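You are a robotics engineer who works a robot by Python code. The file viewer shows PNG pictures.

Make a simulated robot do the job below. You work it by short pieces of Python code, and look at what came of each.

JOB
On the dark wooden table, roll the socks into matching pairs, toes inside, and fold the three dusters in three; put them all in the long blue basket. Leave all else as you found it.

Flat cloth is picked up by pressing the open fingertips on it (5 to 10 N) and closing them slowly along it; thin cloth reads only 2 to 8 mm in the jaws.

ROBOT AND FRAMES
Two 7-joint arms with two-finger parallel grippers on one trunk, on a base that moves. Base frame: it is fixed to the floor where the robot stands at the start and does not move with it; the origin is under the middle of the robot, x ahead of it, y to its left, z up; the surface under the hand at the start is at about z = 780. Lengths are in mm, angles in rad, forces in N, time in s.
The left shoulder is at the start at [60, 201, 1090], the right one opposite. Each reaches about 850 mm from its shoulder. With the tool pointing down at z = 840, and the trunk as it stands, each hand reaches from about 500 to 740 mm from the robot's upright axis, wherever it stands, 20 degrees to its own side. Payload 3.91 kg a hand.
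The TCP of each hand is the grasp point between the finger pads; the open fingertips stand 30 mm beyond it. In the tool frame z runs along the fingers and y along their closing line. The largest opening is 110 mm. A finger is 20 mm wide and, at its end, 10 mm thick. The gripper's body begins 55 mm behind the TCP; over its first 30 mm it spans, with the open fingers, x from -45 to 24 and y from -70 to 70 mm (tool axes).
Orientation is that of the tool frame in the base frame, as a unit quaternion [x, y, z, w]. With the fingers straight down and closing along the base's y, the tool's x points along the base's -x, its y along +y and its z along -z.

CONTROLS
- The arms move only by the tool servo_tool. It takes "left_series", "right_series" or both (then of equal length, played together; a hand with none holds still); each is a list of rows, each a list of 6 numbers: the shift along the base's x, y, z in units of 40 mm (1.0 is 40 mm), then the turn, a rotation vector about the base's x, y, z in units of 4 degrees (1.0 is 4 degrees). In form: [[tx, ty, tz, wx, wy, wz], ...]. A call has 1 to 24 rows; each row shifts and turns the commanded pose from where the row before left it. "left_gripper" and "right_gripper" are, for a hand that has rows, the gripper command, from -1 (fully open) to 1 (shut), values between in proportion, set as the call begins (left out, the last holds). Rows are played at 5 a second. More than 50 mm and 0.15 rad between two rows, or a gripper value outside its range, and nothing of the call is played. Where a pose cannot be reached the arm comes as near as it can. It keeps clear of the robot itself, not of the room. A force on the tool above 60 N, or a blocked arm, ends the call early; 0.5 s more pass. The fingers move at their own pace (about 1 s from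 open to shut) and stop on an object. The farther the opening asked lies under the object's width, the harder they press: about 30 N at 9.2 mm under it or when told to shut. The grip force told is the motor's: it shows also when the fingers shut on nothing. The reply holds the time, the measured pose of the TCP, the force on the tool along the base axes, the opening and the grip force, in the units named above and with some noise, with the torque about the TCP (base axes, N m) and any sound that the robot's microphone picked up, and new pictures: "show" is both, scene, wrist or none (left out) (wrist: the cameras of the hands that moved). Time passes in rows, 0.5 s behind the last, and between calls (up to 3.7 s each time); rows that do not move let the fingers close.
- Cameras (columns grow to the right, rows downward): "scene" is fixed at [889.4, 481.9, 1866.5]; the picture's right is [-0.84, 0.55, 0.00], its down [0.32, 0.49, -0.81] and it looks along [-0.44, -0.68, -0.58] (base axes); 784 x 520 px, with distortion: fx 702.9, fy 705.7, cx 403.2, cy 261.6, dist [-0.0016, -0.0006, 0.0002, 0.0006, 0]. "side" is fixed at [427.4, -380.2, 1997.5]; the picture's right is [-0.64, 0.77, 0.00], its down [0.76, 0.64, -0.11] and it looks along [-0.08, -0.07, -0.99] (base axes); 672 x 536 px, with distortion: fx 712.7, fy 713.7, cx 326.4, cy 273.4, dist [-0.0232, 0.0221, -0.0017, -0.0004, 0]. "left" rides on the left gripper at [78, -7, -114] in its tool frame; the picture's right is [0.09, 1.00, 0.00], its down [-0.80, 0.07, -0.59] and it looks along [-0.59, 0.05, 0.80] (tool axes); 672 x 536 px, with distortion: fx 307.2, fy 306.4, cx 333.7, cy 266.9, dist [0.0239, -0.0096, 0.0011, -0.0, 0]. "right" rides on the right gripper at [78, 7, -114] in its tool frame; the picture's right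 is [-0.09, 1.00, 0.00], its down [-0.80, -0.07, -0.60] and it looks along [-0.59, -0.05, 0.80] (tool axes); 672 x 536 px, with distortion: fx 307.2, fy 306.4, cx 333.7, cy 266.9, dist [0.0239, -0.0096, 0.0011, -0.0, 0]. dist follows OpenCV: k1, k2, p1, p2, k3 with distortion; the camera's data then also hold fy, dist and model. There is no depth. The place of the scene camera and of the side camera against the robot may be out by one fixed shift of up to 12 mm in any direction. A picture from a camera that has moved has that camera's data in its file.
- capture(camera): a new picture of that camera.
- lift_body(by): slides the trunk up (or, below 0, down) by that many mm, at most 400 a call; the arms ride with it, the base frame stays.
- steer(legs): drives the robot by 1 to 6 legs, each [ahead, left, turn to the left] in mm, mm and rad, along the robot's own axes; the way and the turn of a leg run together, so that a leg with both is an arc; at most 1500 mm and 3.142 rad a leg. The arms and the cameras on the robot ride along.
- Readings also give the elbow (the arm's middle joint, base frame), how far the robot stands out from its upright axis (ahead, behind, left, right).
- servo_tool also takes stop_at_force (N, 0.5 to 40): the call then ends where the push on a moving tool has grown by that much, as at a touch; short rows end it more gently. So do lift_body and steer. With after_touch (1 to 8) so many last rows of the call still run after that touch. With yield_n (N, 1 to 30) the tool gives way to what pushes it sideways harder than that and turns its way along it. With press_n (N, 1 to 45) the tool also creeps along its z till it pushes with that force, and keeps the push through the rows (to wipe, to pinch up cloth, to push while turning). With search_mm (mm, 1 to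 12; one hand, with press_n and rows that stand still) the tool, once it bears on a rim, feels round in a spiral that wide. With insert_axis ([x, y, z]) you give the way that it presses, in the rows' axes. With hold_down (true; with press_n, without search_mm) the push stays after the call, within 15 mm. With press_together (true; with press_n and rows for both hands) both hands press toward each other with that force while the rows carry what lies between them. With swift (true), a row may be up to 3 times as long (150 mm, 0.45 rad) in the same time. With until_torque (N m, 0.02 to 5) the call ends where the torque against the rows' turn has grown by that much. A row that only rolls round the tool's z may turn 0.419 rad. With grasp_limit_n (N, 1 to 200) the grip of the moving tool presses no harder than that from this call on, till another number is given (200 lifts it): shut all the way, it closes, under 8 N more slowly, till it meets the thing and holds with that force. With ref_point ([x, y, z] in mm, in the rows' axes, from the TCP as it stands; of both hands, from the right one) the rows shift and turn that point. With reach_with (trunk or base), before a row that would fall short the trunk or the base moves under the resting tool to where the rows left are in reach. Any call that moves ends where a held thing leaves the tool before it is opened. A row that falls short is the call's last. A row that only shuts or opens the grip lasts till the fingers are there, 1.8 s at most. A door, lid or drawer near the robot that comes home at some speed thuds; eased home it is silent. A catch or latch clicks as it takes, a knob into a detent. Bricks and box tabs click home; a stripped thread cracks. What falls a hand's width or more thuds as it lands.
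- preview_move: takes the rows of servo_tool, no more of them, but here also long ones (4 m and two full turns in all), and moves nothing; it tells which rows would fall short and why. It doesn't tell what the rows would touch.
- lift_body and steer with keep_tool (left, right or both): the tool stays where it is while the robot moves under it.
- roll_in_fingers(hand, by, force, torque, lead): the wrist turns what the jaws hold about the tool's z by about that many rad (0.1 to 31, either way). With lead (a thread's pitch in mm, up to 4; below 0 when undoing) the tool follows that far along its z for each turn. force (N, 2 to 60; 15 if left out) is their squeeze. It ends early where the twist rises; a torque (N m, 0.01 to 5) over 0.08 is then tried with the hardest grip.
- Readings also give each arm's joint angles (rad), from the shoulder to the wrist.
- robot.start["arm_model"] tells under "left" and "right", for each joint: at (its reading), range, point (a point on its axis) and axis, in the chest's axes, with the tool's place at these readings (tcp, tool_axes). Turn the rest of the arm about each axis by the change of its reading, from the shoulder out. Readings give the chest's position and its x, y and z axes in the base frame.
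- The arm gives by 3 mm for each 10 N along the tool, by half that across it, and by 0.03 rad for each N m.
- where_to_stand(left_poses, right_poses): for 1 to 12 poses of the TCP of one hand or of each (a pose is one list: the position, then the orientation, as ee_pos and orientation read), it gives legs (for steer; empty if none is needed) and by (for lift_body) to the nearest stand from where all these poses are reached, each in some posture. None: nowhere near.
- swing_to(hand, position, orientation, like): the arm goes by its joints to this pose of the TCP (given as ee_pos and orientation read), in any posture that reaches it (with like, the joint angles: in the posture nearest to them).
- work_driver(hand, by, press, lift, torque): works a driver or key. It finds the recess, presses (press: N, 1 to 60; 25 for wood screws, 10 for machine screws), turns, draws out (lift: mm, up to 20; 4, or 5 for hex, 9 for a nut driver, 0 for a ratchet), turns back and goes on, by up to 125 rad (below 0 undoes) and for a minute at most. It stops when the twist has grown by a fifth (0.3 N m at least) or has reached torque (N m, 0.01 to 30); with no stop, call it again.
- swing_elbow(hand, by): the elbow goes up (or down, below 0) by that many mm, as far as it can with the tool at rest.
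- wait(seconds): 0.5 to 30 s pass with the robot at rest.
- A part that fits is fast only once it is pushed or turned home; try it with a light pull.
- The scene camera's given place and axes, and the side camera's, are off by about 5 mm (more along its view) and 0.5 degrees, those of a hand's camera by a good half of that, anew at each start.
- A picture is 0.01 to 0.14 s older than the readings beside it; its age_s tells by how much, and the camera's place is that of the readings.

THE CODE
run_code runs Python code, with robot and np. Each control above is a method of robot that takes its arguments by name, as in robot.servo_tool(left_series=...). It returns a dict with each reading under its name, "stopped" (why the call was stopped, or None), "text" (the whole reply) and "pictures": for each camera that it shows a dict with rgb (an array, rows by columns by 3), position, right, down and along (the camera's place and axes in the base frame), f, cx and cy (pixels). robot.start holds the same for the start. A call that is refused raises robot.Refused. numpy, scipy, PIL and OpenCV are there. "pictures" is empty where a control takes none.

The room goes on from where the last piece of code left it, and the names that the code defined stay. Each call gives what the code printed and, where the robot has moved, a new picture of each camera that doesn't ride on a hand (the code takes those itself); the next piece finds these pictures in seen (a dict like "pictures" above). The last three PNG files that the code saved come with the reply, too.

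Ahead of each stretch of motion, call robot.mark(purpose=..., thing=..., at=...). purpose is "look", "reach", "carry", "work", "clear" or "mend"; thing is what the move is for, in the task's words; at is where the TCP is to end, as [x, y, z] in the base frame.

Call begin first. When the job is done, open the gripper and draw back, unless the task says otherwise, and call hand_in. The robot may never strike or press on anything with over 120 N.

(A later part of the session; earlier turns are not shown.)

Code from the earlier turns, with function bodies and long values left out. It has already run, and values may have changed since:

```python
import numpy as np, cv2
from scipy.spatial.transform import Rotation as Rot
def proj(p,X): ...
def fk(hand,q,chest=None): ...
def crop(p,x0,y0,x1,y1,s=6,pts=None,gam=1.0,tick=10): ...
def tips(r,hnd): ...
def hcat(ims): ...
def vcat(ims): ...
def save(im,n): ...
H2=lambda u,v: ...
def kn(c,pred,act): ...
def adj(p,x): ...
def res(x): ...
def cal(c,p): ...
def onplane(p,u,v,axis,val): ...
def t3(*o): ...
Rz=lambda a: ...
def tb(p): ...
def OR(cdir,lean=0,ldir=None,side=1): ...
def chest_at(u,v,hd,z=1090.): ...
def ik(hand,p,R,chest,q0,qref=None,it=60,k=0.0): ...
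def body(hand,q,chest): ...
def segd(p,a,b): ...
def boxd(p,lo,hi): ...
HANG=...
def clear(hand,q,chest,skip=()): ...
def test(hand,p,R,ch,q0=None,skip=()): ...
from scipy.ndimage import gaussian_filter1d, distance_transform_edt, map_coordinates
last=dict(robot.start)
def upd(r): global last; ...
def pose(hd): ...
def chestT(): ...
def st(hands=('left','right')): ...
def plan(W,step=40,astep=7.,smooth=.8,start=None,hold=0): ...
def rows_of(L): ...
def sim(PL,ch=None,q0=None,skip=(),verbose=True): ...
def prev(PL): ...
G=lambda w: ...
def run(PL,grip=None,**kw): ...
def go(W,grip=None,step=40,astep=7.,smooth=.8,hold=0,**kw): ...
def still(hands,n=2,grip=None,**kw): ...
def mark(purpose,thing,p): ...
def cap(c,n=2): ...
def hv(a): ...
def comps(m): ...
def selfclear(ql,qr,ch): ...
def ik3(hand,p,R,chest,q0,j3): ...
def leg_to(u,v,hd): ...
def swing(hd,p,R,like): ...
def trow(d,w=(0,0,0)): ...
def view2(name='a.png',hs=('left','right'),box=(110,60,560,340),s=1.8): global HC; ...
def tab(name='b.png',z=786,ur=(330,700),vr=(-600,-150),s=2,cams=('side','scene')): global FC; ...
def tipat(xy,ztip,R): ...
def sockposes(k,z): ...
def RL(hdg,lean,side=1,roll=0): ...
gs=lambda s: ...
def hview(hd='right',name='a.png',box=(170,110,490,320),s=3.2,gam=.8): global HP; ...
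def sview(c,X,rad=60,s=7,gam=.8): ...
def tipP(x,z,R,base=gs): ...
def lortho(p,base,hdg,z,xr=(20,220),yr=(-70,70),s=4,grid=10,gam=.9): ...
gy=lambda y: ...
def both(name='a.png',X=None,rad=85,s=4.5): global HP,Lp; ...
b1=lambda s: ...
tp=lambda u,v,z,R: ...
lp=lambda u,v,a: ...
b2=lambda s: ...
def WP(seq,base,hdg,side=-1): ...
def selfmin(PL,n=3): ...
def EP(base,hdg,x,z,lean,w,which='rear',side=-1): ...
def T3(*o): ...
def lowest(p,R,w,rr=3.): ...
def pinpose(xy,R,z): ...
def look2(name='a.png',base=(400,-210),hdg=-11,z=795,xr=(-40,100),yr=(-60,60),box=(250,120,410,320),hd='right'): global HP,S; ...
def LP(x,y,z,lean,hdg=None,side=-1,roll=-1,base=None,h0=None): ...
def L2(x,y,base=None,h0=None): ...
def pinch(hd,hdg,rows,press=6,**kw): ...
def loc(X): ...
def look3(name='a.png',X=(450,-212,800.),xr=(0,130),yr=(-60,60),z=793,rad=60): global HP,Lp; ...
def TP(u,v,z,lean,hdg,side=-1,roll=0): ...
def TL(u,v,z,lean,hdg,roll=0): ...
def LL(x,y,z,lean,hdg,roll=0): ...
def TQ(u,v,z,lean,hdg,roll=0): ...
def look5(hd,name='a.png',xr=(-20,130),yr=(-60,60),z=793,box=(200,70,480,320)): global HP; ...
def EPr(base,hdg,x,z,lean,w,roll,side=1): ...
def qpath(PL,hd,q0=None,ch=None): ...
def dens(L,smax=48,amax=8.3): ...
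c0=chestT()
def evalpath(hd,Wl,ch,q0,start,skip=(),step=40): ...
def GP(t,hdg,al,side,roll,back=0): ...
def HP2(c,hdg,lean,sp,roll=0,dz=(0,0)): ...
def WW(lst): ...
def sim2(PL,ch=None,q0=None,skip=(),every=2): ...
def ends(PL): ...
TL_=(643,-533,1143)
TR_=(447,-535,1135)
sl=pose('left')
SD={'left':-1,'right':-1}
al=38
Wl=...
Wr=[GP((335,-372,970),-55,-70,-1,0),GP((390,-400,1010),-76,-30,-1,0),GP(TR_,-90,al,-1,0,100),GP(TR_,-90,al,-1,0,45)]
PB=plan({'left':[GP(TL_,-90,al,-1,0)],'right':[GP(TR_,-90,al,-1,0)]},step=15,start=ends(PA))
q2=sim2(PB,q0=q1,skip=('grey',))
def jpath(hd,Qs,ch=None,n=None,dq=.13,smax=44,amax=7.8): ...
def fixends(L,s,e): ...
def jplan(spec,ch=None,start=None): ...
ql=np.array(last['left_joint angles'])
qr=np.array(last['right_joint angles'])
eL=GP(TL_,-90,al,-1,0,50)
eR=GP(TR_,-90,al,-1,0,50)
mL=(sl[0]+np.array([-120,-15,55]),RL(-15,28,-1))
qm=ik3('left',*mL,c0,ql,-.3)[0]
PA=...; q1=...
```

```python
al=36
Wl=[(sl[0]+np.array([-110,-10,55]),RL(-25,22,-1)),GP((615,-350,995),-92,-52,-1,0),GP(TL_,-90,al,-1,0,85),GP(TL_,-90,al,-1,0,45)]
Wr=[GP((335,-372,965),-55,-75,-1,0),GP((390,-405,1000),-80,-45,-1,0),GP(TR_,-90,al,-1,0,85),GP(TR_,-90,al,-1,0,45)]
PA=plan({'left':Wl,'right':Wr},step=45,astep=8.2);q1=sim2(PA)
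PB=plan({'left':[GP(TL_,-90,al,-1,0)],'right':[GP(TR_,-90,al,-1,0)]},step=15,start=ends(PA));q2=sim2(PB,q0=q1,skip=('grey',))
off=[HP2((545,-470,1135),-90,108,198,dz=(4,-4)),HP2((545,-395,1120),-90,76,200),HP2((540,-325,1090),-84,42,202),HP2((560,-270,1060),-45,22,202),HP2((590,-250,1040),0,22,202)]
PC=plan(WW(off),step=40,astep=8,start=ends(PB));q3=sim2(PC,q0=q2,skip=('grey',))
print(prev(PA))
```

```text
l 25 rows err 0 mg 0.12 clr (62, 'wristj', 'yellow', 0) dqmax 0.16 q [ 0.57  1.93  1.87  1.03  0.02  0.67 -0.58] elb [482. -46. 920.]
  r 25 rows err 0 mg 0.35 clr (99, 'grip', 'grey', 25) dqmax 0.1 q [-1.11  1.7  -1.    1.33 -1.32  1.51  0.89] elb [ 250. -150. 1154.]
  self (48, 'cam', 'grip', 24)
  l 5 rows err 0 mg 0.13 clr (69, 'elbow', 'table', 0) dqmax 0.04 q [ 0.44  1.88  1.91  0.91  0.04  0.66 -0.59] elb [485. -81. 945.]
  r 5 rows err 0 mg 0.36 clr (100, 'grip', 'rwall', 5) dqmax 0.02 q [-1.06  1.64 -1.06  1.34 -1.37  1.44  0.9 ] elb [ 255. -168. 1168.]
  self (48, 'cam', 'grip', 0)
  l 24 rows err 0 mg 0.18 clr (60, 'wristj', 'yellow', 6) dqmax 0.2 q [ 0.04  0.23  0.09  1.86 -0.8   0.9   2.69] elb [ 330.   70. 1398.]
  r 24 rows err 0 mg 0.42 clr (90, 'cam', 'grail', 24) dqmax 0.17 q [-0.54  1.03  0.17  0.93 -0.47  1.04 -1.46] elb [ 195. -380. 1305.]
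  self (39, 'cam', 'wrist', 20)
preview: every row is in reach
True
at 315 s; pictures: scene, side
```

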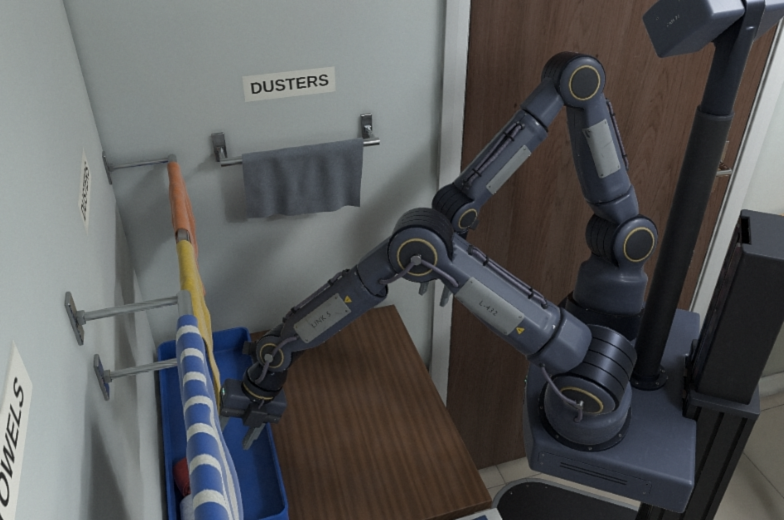

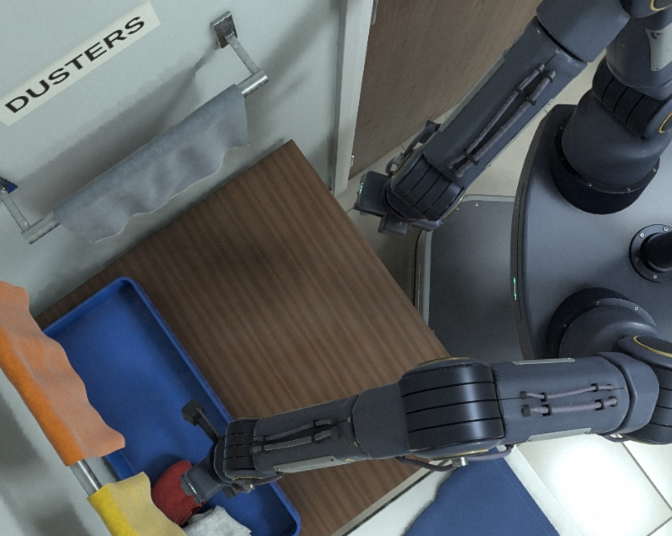

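```python
import inspect
st(['left','right'])
print(SD,al,TL_,TR_)
print({k:len(v) for k,v in PA.items()})
```

```text
l p [ 757.  -206.   885.3] z [ 0.5  -0.   -0.87] y [-0.87 -0.   -0.5 ] w 52.4 gf 0.1 F [ 0.1  0.3 -0.1] q [-0.147, 1.009, -0.621, 1.335, -0.211, 0.363, 2.267] elb [ 433. -133. 1274.] (62, 'wristj', 'yellow')
r p [ 316.5 -366.1  990.3] z [ 0.11 -0.13 -0.99] y [-0.63  0.76 -0.17] w 40.0 gf 0.1 F [ 0.3 -0.   0.1] q [-0.651, 0.552, -0.077, 1.96, -0.543, 0.78, -0.391] elb [  60. -376. 1398.] (128, 'grip', 'grey')
t 314.7 stopped None chest [  27.  -97. 1090.] []
{'left': -1, 'right': -1} 36 (643, -533, 1143) (447, -535, 1135)
{'left': 26, 'right': 26}
at 315 s; pictures: none, as the robot has not moved
```

```python
a=cap('scene');b=cap('side')
from PIL import Image
Image.fromarray(a['rgb']).save('s1.png');Image.fromarray(b['rgb']).save('s2.png')
q=sim2(PA)
print(prev(PA))
print(HANG)
```

```text
  l 25 rows err 0 mg 0.12 clr (62, 'wristj', 'yellow', 0) dqmax 0.16 q [ 0.57  1.93  1.87  1.03  0.02  0.67 -0.58] elb [482. -46. 920.]
  r 25 rows err 0 mg 0.35 clr (99, 'grip', 'grey', 25) dqmax 0.1 q [-1.11  1.7  -1.    1.33 -1.32  1.51  0.89] elb [ 250. -150. 1154.]
  self (48, 'cam', 'grip', 24)
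preview: every row is in reach
True
{'grey': ([415, -550, 1112], [660, -515, 1260]), 'orange': ([760, -550, 1112], [795, -300, 1260]), 'yellow': ([760, -275, 1112], [795, -30, 1260])}
at 315 s; pictures: scene, side, s1.png, s2.png
```

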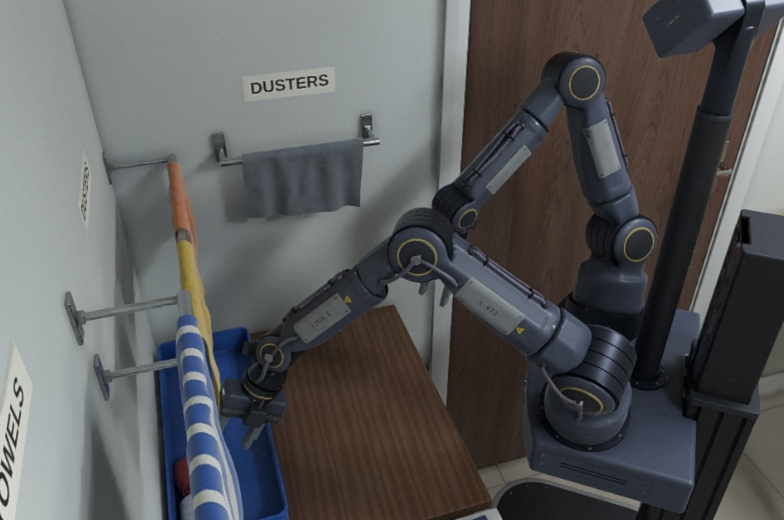

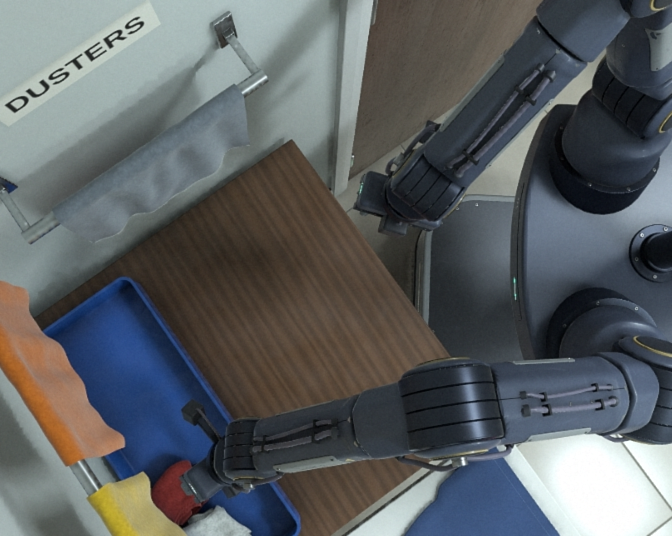

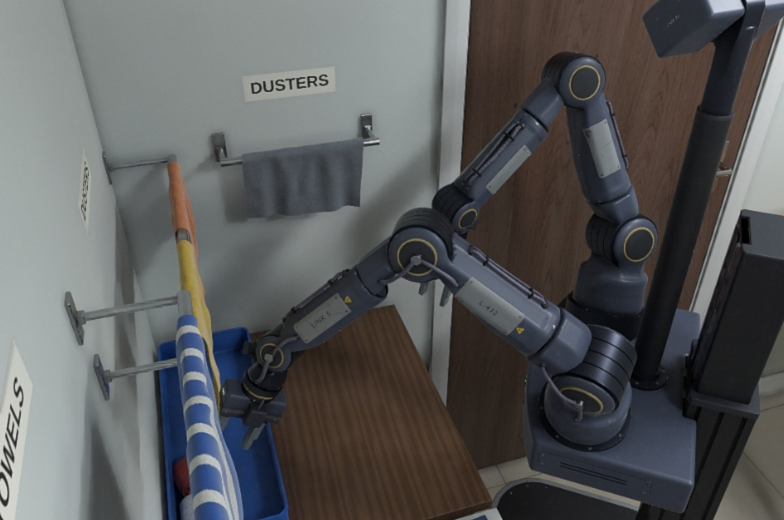

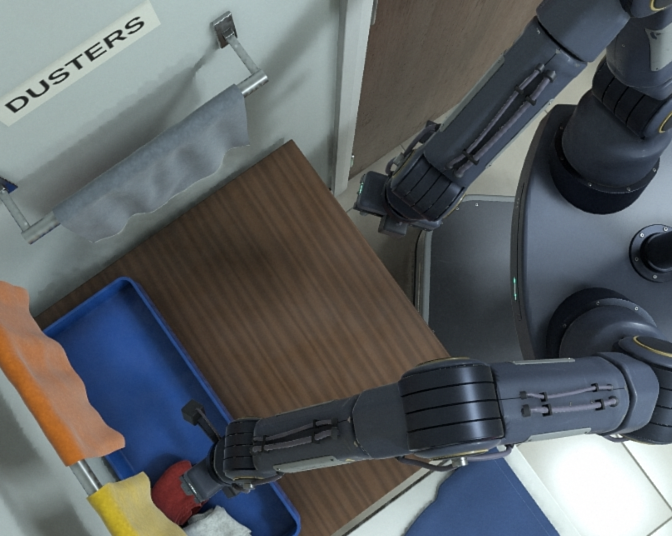

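```python
mark('reach','grey duster',PA['right'][-1][0])
run(PA,{'left':44,'right':44});st()
view2('a.png',box=(110,40,560,360),s=1.8)
```

```text
l p [ 642.7 -473.6 1098.5] z [ 0.   -0.81  0.59] y [-0.   -0.59 -0.81] w 44.4 gf 0.1 F [0.4 0.6 0.2] q [0.578, 1.915, 1.843, 1.042, 0.073, 0.654, -0.611] elb [483. -42. 924.] (72, 'elbow', 'table')
r p [ 447.1 -474.9 1090.1] z [ 0.   -0.81  0.59] y [-0.   -0.59 -0.81] w 44.0 gf 0.0 F [0.4 0.2 0. ] q [-1.108, 1.691, -0.995, 1.332, -1.326, 1.513, 0.888] elb [ 249. -152. 1155.] (100, 'grip', 'grey')
t 321.6 stopped None chest [  28.  -96. 1090.] []
at 322 s; pictures: scene, side, a.png
```

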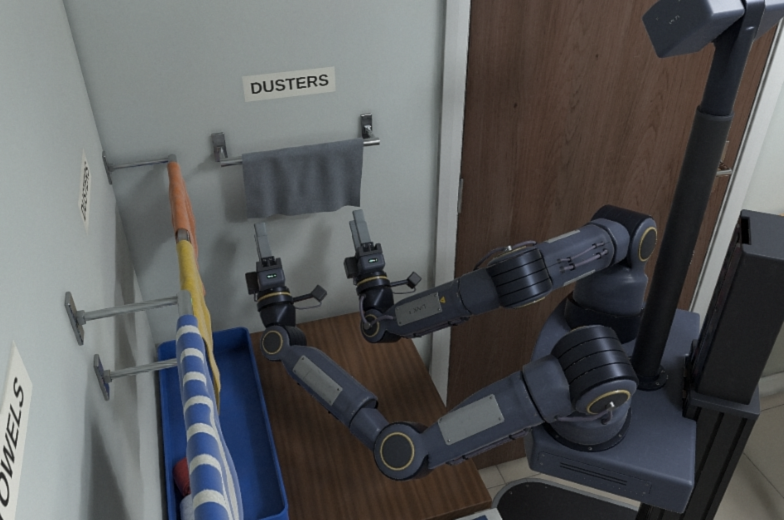

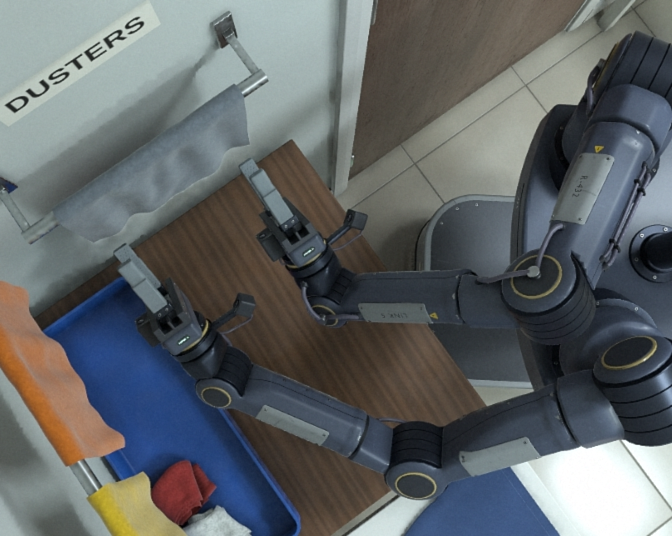

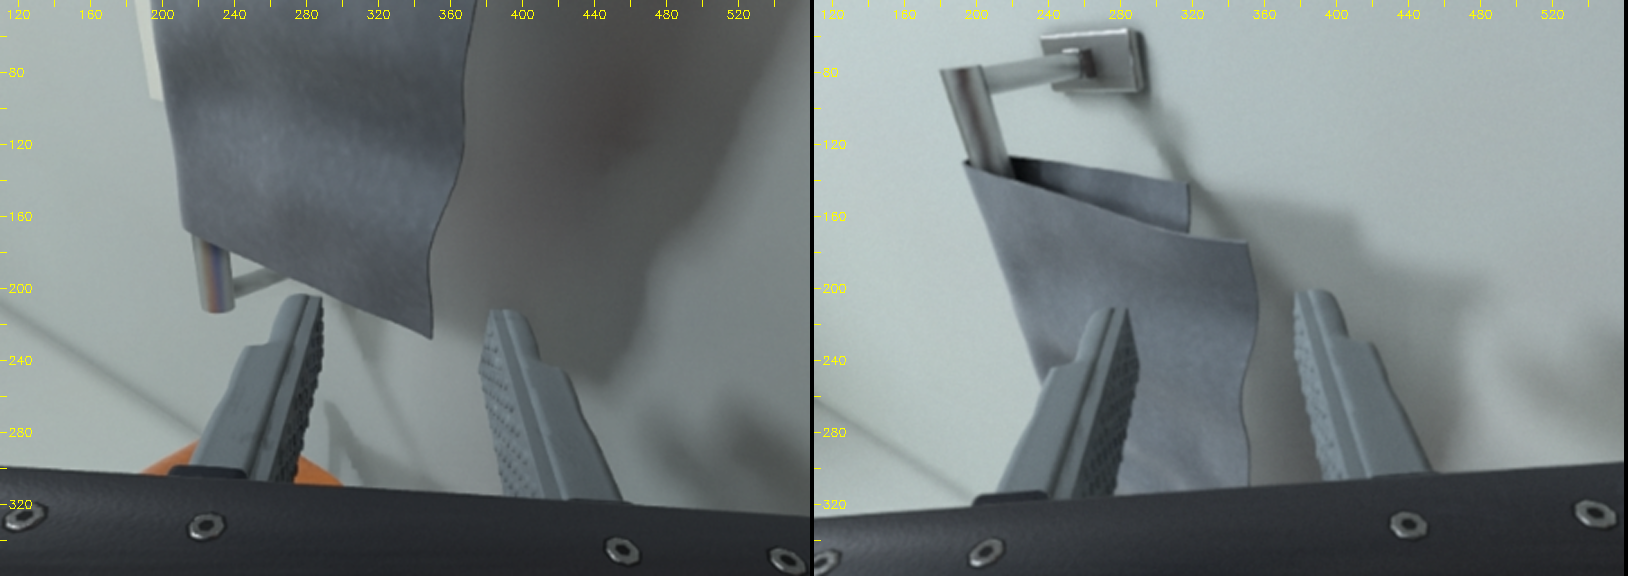

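```python
S=cap('scene',3);D_=cap('side',3)
save(hcat([crop(S,230,170,380,240,5,tick=10),crop(D_,60,100,270,260,3.6,tick=10)]),'a.png')
save(hcat([crop(HC['left'],0,0,672,330,1.2,tick=20),crop(HC['right'],0,0,672,536,1.2,tick=20)]),'b.png')
for hd,X in(('left',(660,-528,1124)),('right',(431,-520,1114))):
    print(hd,proj(HC[hd],tb(X)),proj(S,tb(X)),proj(D_,tb(X)))
```

```text
left [[349.75645215 229.40109012]] [[247.10728663 218.00089454]] [[ 93.10246916 242.25029265]]
right [[344.4846828  181.01111933]] [[359.6288785  206.56525769]] [[249.38445806 144.89448363]]
at 322 s; pictures: a.png, b.png
```

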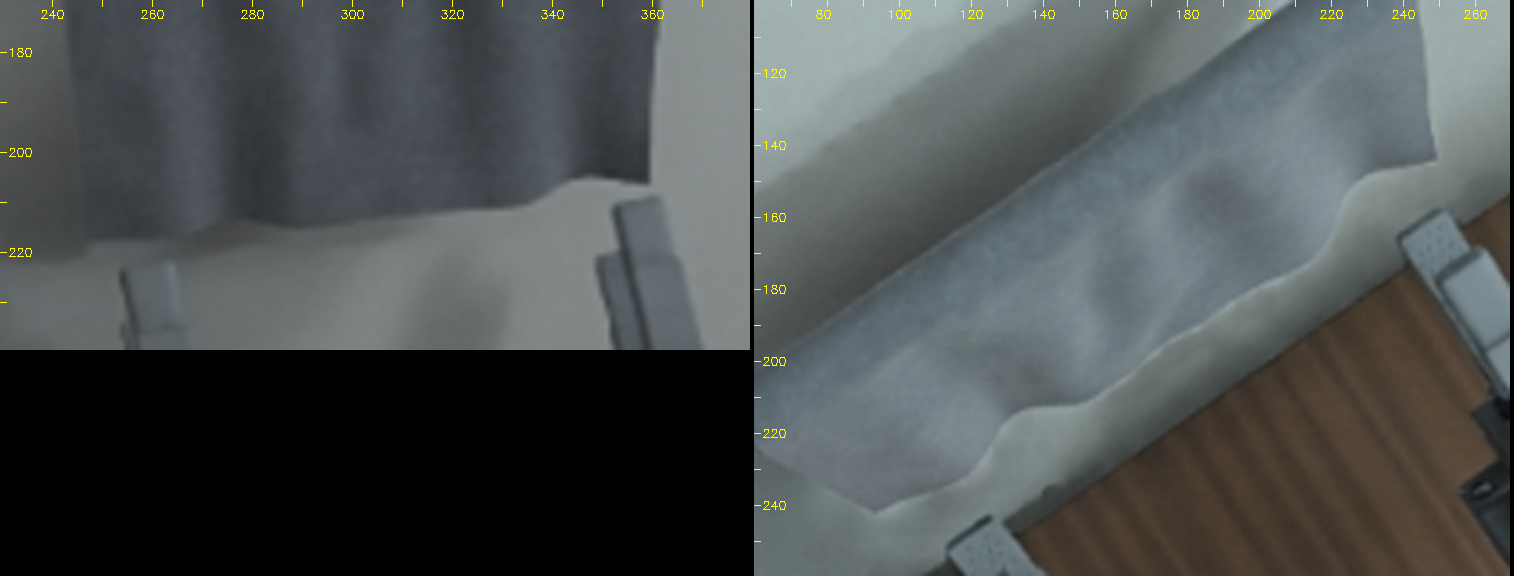

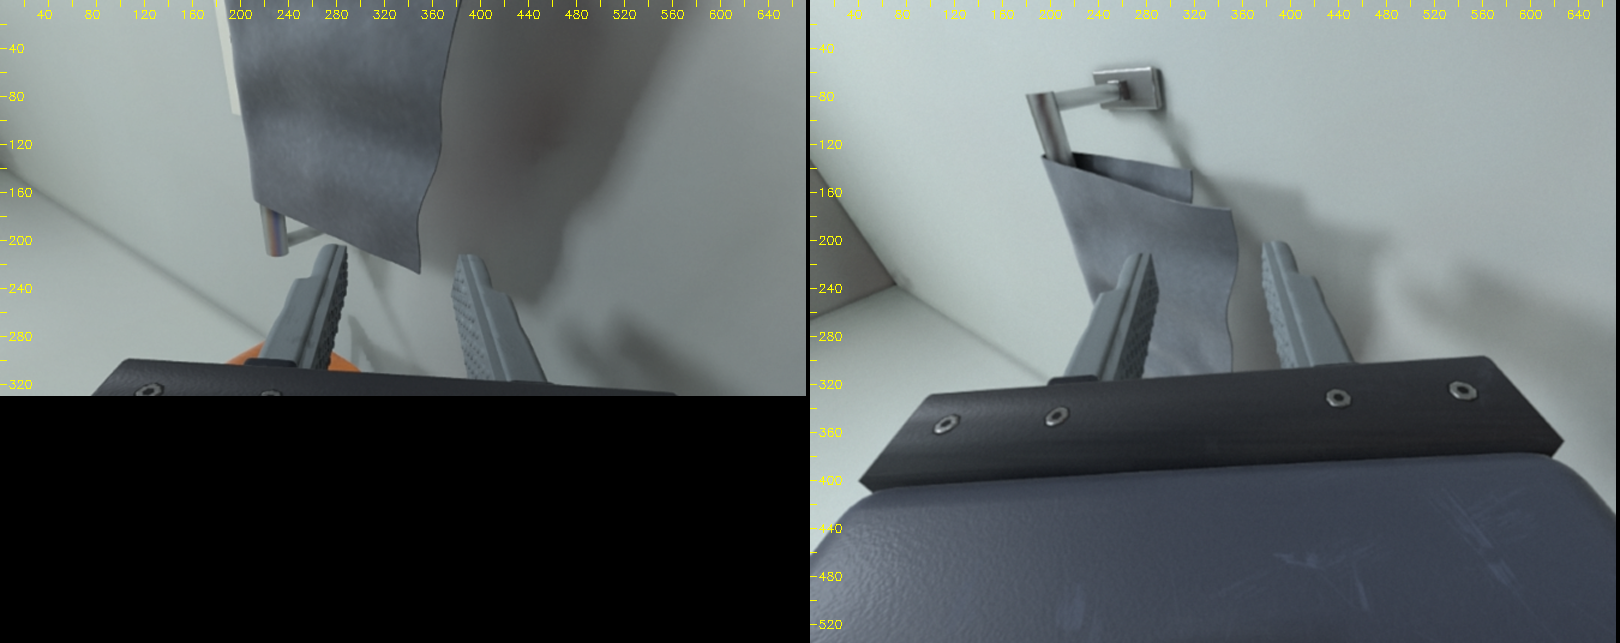

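```python
print('far',T3((HC['left'],350,228),(S,246.5,217.5),(D_,93,242)))
print('near',T3((HC['right'],350,174),(S,359.5,206),(D_,249,144.5)))
print('back corner',[onplane(HC['right'],318,142,0,u) for u in(420,425,430)])
# hem line: use side-cam hem points and intersect with rays from hand cams
hemS=[(93,242),(105,238),(116,234),(123,226),(129,216),(137,212),(150,211),(215,171),(221,160),(229,150),(238,147),(249,144.5)]
for u,v in hemS:
    X=onplane(D_,u,v,2,1124 if u<180 else 1114);print((u,v),X,proj(HC['left' if u<180 else 'right'],tb(X)).round())
```

```text
far (array([ 660.2, -528.7, 1124.6]), [0.6, 0.9, 0.6])
near (array([ 429.8, -522.7, 1112.7]), [1.9, 1.1, 1.9])
back corner [array([ 420. , -545.2, 1151.2]), array([ 425. , -560.5, 1164.1]), array([ 430. , -575.7, 1177. ])]
(93, 242) [ 659.9 -528.4 1124. ] [[350. 229.]]
(105, 238) [ 645.  -523.9 1124. ] [[349. 210.]]
(116, 234) [ 631.1 -520.2 1124. ] [[348. 190.]]
(123, 226) [ 618.5 -523.5 1124. ] [[355. 167.]]
(129, 216) [ 605.4 -529.6 1124. ] [[364. 140.]]
(137, 212) [ 594.5 -528.  1124. ] [[365. 118.]]
(150, 211) [ 580.6 -519.6 1124. ] [[361.  87.]]
(215, 171) [ 485.8 -517.5 1114. ] [[348. 263.]]
(221, 160) [ 471.5 -524.8 1114. ] [[353. 239.]]
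(229, 150) [ 455.8 -529.6 1114. ] [[356. 214.]]
(238, 147) [ 444.3 -526.2 1114. ] [[352. 199.]]
(249, 144.5) [ 431.1 -520.8 1114. ] [[345. 181.]]
at 322 s; pictures: none, as the robot has not moved
```

```python
TL_=(643,-533,1144);TR_=(447,-536,1134)
PB=plan({'left':[GP(TL_,-90,al,-1,0)],'right':[GP(TR_,-90,al,-1,0)]},step=20,smooth=.5)
mark('reach','grey duster',PB['right'][-1][0])
run(PB);still(['left','right'],1,{'left':0,'right':0});st()
view2('a.png',box=(170,60,500,330),s=2.3)
```

```text
l p [ 643.1 -508.1 1126.2] z [ 0.   -0.81  0.59] y [ 0.   -0.59 -0.81] w 1.9 gf 30.1 F [-0.   0.4  0.3] q [0.456, 1.868, 1.871, 0.93, 0.094, 0.648, -0.62] elb [487. -77. 949.] (54, 'grip', 'grey')
r p [ 446.7 -512.  1116.6] z [ 0.01 -0.81  0.59] y [-0.   -0.59 -0.81] w 1.9 gf 29.9 F [ 0.3 -0.  -0.3] q [-1.065, 1.639, -1.052, 1.356, -1.389, 1.436, 0.911] elb [ 252. -168. 1170.] (55, 'grip', 'grey')
t 324.1 stopped None chest [  28.  -96. 1090.] []
at 324 s; pictures: scene, side, a.png
```

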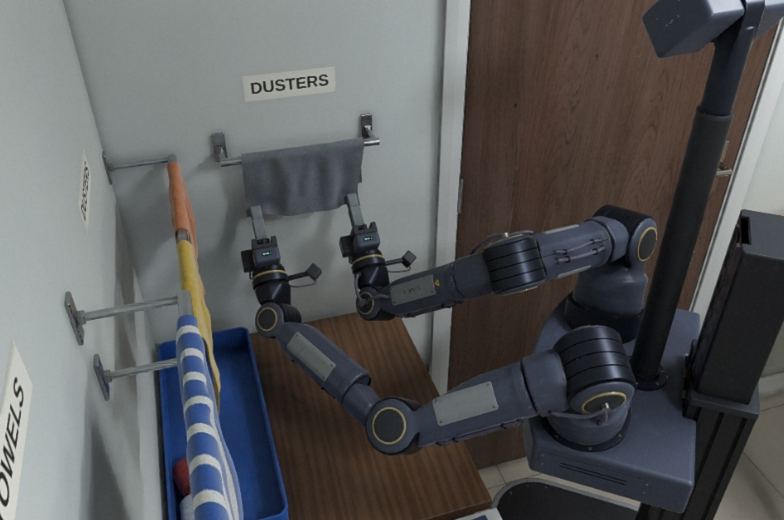

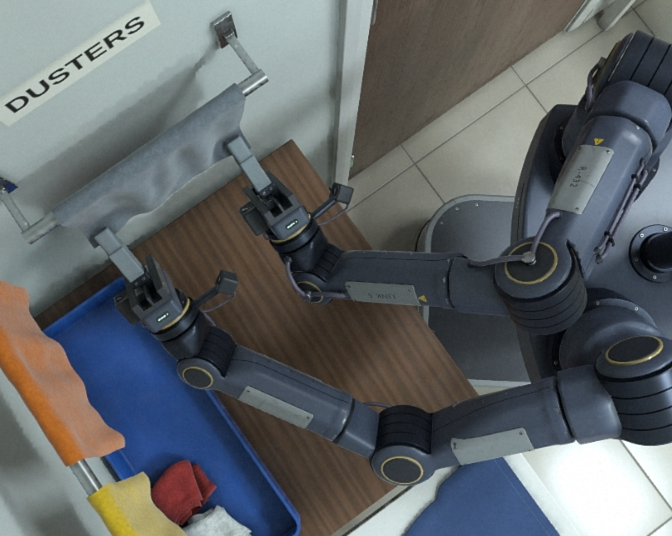

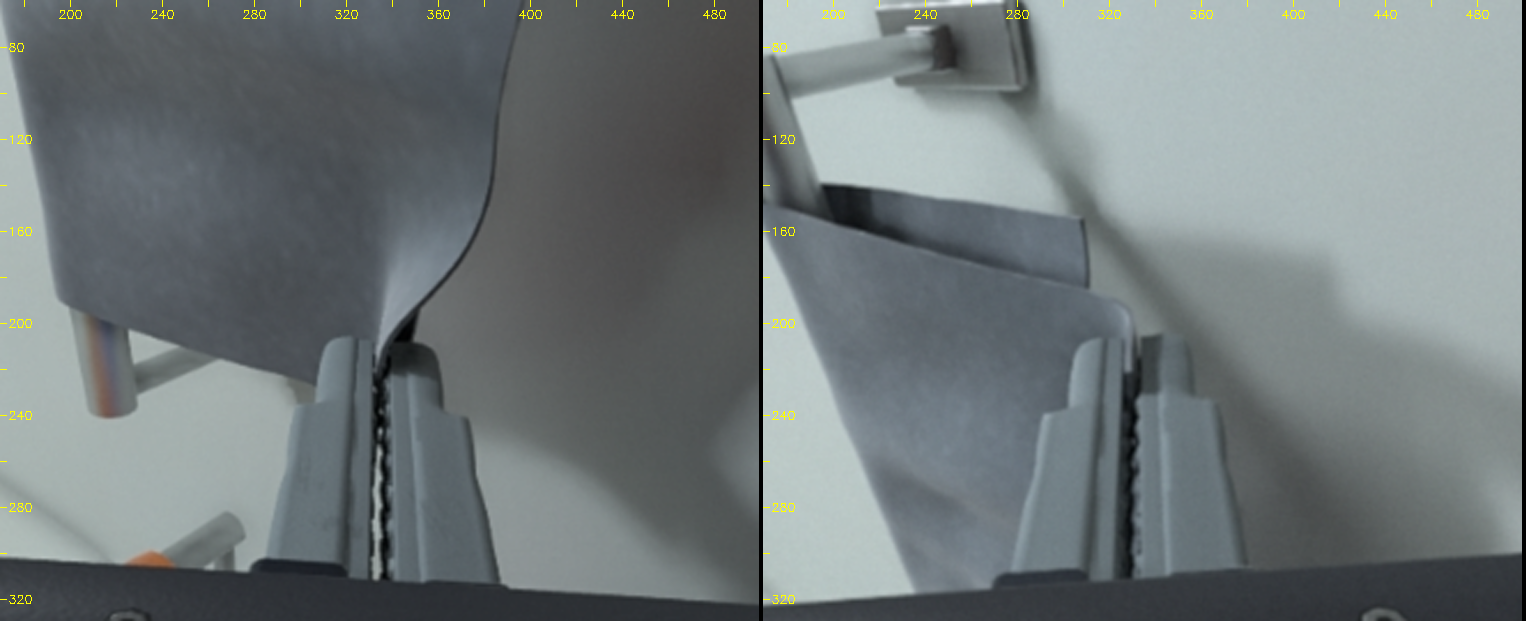

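```python
HANG.pop('grey',None)
off=[HP2((545,-470,1135),-90,108,198,dz=(4,-4)), HP2((545,-395,1120),-90,76,200), HP2((540,-325,1090),-84,42,202), HP2((560,-270,1060),-45,22,202), HP2((590,-250,1040),0,22,202)]
PC=plan(WW(off),step=25,astep=6.5)
q=sim2(PC);ok=prev(PC)
if ok:
    mark('carry','grey duster',PC['right'][-1][0])
    run(PC);st()
    view2('a.png',box=(0,0,672,400),s=1.1)
```

```text
l 29 rows err 0 mg 0.19 clr (60, 'wristj', 'yellow', 6) dqmax 0.16 q [ 0.01  0.22  0.05  1.87 -0.8   0.89  2.69] elb [ 329.   69. 1399.]
  r 29 rows err 0 mg 0.42 clr (90, 'cam', 'grail', 29) dqmax 0.14 q [-0.54  1.03  0.18  0.94 -0.47  1.04 -1.46] elb [ 195. -381. 1305.]
  self (39, 'cam', 'wrist', 24)
preview: every row is in reach
l p [ 578.5 -148.5 1067.8] z [ 0.37 -0.01 -0.93] y [-0.93  0.   -0.37] w 1.9 gf 30.4 F [-0.  -0.2  0.3] q [0.033, 0.216, 0.07, 1.871, -0.796, 0.888, 2.679] elb [ 326.   71. 1400.] (145, 'grip', 'yellow')
r p [ 579.1 -350.3 1067.9] z [ 0.37 -0.01 -0.93] y [-0.93  0.01 -0.37] w 1.9 gf 29.8 F [-0.2  0.1 -0.2] q [-0.545, 1.031, 0.18, 0.937, -0.49, 1.04, -1.436] elb [ 193. -381. 1306.] (92, 'cam', 'grail')
t 331.6 stopped None chest [  28.  -96. 1091.] []
at 332 s; pictures: scene, side, a.png
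```

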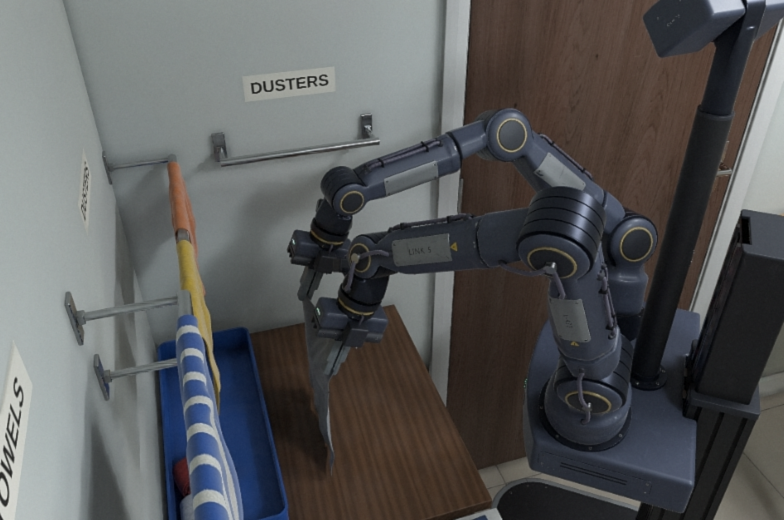

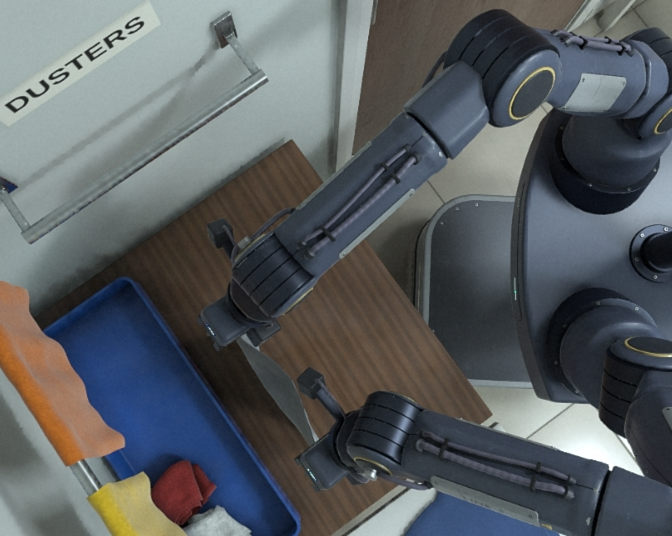

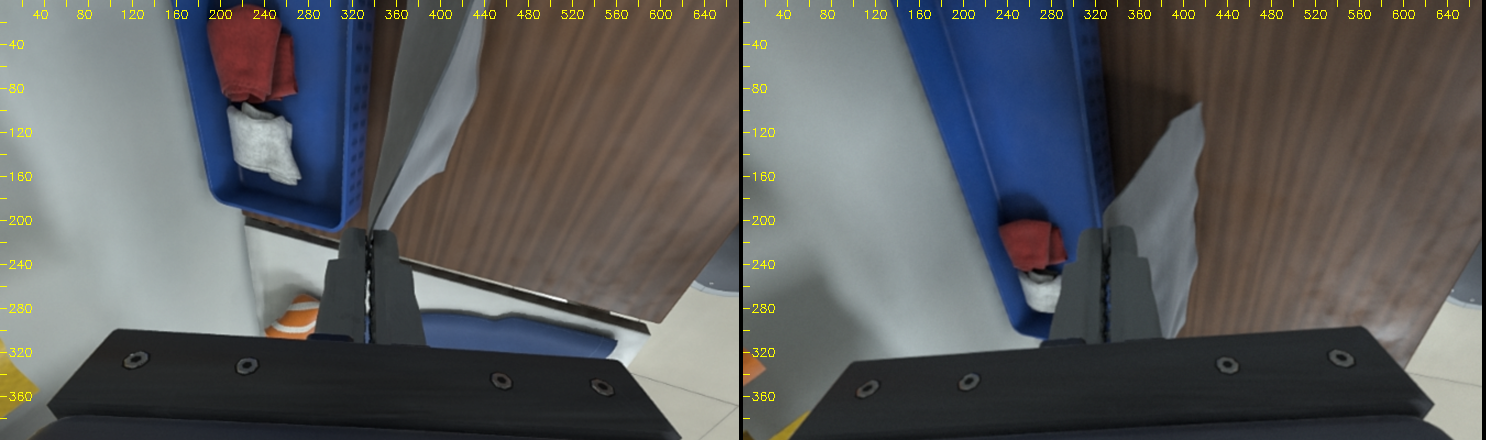

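```python
print(last['text'])
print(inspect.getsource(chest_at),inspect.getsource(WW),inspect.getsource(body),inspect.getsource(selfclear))
S=cap('scene',3);D_=cap('side',3);HC={h:cap(h,3) for h in('left','right')}
save(hcat([crop(S,280,270,380,490,3.5,tick=10),crop(HC['left'],320,0,480,230,3.3,tick=20),crop(HC['right'],300,70,460,320,3,tick=20)]),'a.png')
```

```text
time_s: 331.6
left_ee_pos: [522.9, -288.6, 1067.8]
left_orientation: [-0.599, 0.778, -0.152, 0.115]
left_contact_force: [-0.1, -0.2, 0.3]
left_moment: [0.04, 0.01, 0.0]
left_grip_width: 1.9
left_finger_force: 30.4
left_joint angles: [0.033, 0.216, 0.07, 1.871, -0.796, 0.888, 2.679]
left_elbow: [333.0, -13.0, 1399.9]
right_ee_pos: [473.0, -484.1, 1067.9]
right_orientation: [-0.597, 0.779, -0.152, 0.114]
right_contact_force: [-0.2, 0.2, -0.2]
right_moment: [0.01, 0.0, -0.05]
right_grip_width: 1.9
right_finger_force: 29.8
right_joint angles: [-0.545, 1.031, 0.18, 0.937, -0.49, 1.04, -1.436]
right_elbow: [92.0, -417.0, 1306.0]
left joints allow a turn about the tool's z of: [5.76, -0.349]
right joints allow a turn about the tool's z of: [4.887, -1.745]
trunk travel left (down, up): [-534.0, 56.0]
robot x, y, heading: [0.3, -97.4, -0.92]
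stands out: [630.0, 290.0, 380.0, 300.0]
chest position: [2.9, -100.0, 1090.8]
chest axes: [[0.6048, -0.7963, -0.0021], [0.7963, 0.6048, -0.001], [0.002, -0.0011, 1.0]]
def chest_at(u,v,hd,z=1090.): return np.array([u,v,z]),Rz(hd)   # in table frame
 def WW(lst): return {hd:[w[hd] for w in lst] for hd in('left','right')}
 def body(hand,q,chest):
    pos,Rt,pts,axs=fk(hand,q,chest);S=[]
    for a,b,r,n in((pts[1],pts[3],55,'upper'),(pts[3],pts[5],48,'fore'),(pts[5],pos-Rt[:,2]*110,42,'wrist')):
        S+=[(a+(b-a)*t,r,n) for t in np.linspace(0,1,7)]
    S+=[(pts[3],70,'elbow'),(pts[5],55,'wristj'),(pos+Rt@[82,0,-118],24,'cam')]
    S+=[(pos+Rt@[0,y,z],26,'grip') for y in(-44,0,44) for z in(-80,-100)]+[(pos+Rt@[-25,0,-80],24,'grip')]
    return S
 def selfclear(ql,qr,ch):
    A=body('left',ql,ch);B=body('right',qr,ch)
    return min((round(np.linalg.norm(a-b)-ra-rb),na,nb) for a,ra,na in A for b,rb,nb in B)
at 333 s; pictures: a.png
```

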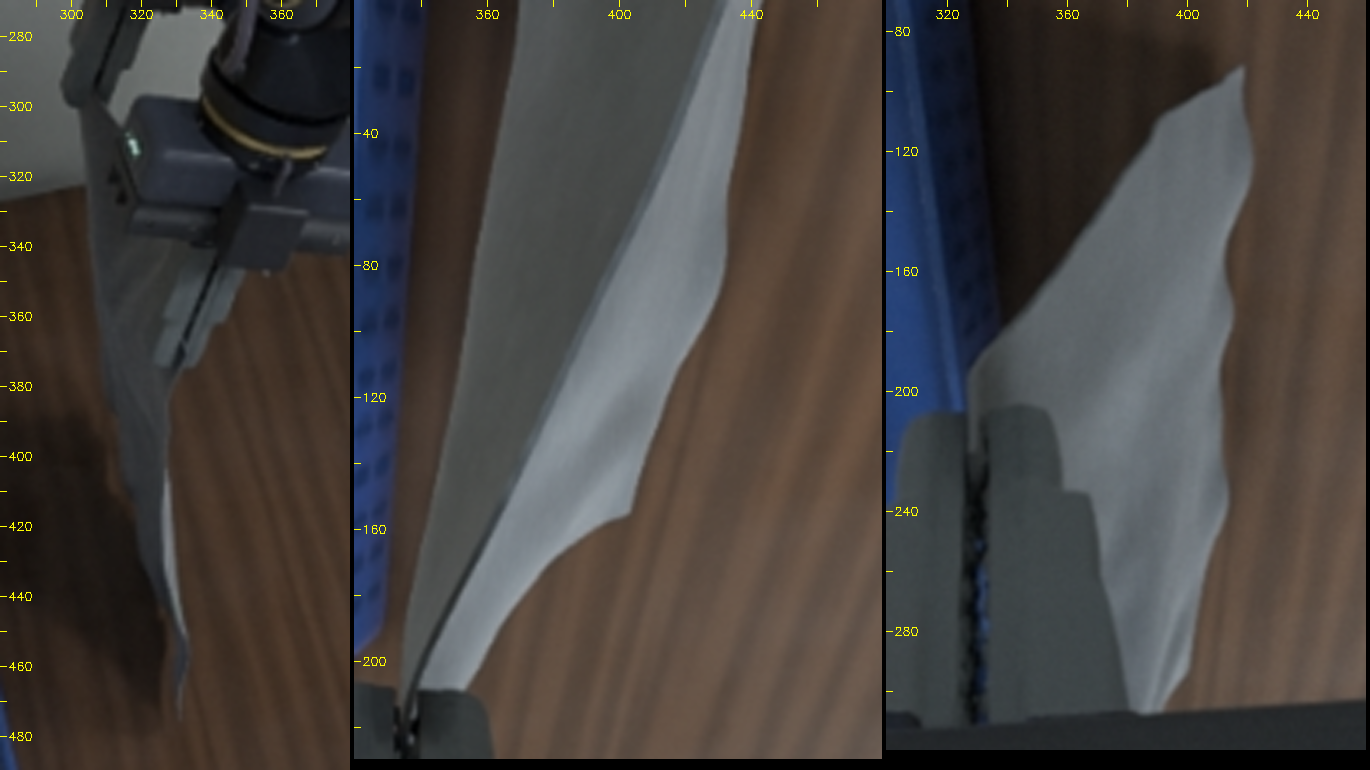

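```python
print('left low corner',T3((HC['left'],403.5,155.5),(S,330.5,475)))
print('right low corner',[onplane(HC['right'],419,91,2,z) for z in(805,815,825)])
def seq_fold(vc,ub=770,vb=-385,ue=645):
    o=[]
    o+=[HP2((ue+10,vc,1005),0,15,204),HP2((ue-160,vc,845),0,-5,204),HP2((ue-120,vc,815),0,-25,204),HP2((ue-92,vc,790),0,-35,204)]
    o+=[HP2((ue-50,vc,830),0,-15,204),HP2((ue-12,vc,810),0,0,204),HP2((ue-12,vc,782),0,0,204),HP2((ue-60,vc,840),0,15,204),HP2((ue-145,vc,795),0,35,204),HP2((ue-160,vc,840),0,20,204)]
    def E(u,v,z,sp,ll,lr,rl,rr): return {'left':TP(u,v+sp/2,z,ll,-90,-1,rl),'right':TP(u,v-sp/2,z,lr,-90,-1,rr)}
    o+=[E(ue-120,vc,830,230,0,0,0,0),E(ue-120,vc,783,230,0,0,0,0),E(ue-100,vc,860,210,10,-5,-10,-10),E(680,vb,880,210,15,0,-25,-25),E(ub,vb,860,210,20,0,-25,-25),E(ub,vb,790,210,20,0,-22,-22)]
    return o
for stand in[(60,-170,0),(70,-200,0),(70,-230,0),(65,-200,-8)]:
    ch=chest_at(*stand);print(stand)
    q={h:np.array(last[h+'_joint angles']) for h in('left','right')};worst=0
    for t in np.linspace(0,1,12):
        c=chest_at(*(np.array([28,-96,-38.3])*(1-t)+np.array(stand)*t))
        for h in q:
            q[h],e,a=ik(h,*pose(h),c,q[h]);worst=max(worst,e+100*a)
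    print(' keep err',round(worst),{h:q[h].round(2) for h in q})
    PL=plan(WW(seq_fold(-290)))
    sim2(PL,ch,q)
```

```text
left low corner (array([ 599.1, -126.8,  798.5]), [3.7, 3.7])
right low corner [array([ 586.7, -379.1,  805. ]), array([ 585.1, -380.4,  815. ]), array([ 583.5, -381.7,  825. ])]
(60, -170, 0)
 keep err 0 {'left': array([-0.31,  0.63,  0.31,  1.59, -0.85,  0.97,  2.56]), 'right': array([-0.28,  0.38, -0.1 ,  1.74, -0.54,  0.76, -1.09])}
  l 51 rows err 0 mg 0.02 clr (7, 'grip', 'basket', 51) dqmax 0.45 q [-0.18  1.59  0.5   0.62 -0.9   0.7   0.71] elb [ 451.  -26. 1104.]
  r 51 rows err 0 mg 0.37 clr (19, 'elbow', 'grail', 18) dqmax 0.38 q [ 0.08  1.22 -0.39  0.93  0.18  0.58 -0.33] elb [ 435. -435. 1190.]
  self (-3, 'elbow', 'upper', 24)
(70, -200, 0)
 keep err 0 {'left': array([-0.26,  0.55,  0.31,  1.67, -0.83,  0.93,  2.53]), 'right': array([-0.36,  0.39, -0.11,  1.77, -0.57,  0.77, -0.99])}
  l 51 rows err 0 mg 0.02 clr (7, 'grip', 'basket', 51) dqmax 0.49 q [-0.1   1.51  0.5   0.8  -0.96  0.64  0.77] elb [ 464.  -22. 1122.]
  r 51 rows err 0 mg 0.34 clr (3, 'elbow', 'grail', 16) dqmax 0.38 q [ 0.02  1.2  -0.38  1.03  0.14  0.51 -0.27] elb [ 443. -450. 1204.]
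  self (-33, 'elbow', 'upper', 24)
(70, -230, 0)
 keep err 0 {'left': array([-0.2 ,  0.5 ,  0.3 ,  1.71, -0.81,  0.9 ,  2.46]), 'right': array([-0.44,  0.43, -0.12,  1.75, -0.58,  0.78, -0.92])}
  l 51 rows err 0 mg 0.02 clr (7, 'grip', 'basket', 51) dqmax 0.52 q [-0.03  1.47  0.52  0.87 -0.99  0.62  0.76] elb [ 465.  -24. 1126.]
  r 51 rows err 0 mg 0.35 clr (-12, 'elbow', 'grail', 16) dqmax 0.37 q [-0.03  1.2  -0.38  1.05  0.1   0.5  -0.18] elb [ 444. -463. 1208.]
  self (-65, 'elbow', 'upper', 24)
(65, -200, -8)
 keep err 0 {'left': array([-0.17,  0.44,  0.26,  1.77, -0.81,  0.9 ,  2.54]), 'right': array([-0.43,  0.53, -0.05,  1.64, -0.55,  0.8 , -1.03])}
  l 51 rows err 0 mg 0.02 clr (7, 'grip', 'basket', 51) dqmax 0.53 q [ 0.05  1.38  0.43  0.98 -0.98  0.56  0.87] elb [ 485.  -17. 1145.]
  r 51 rows err 0 mg 0.45 clr (-3, 'elbow', 'grail', 10) dqmax 0.38 q [-0.08  1.34 -0.34  0.8   0.06  0.64 -0.19] elb [ 419. -455. 1173.]
  self (-63, 'elbow', 'upper', 24)
at 333 s; pictures: none, as the robot has not moved
```

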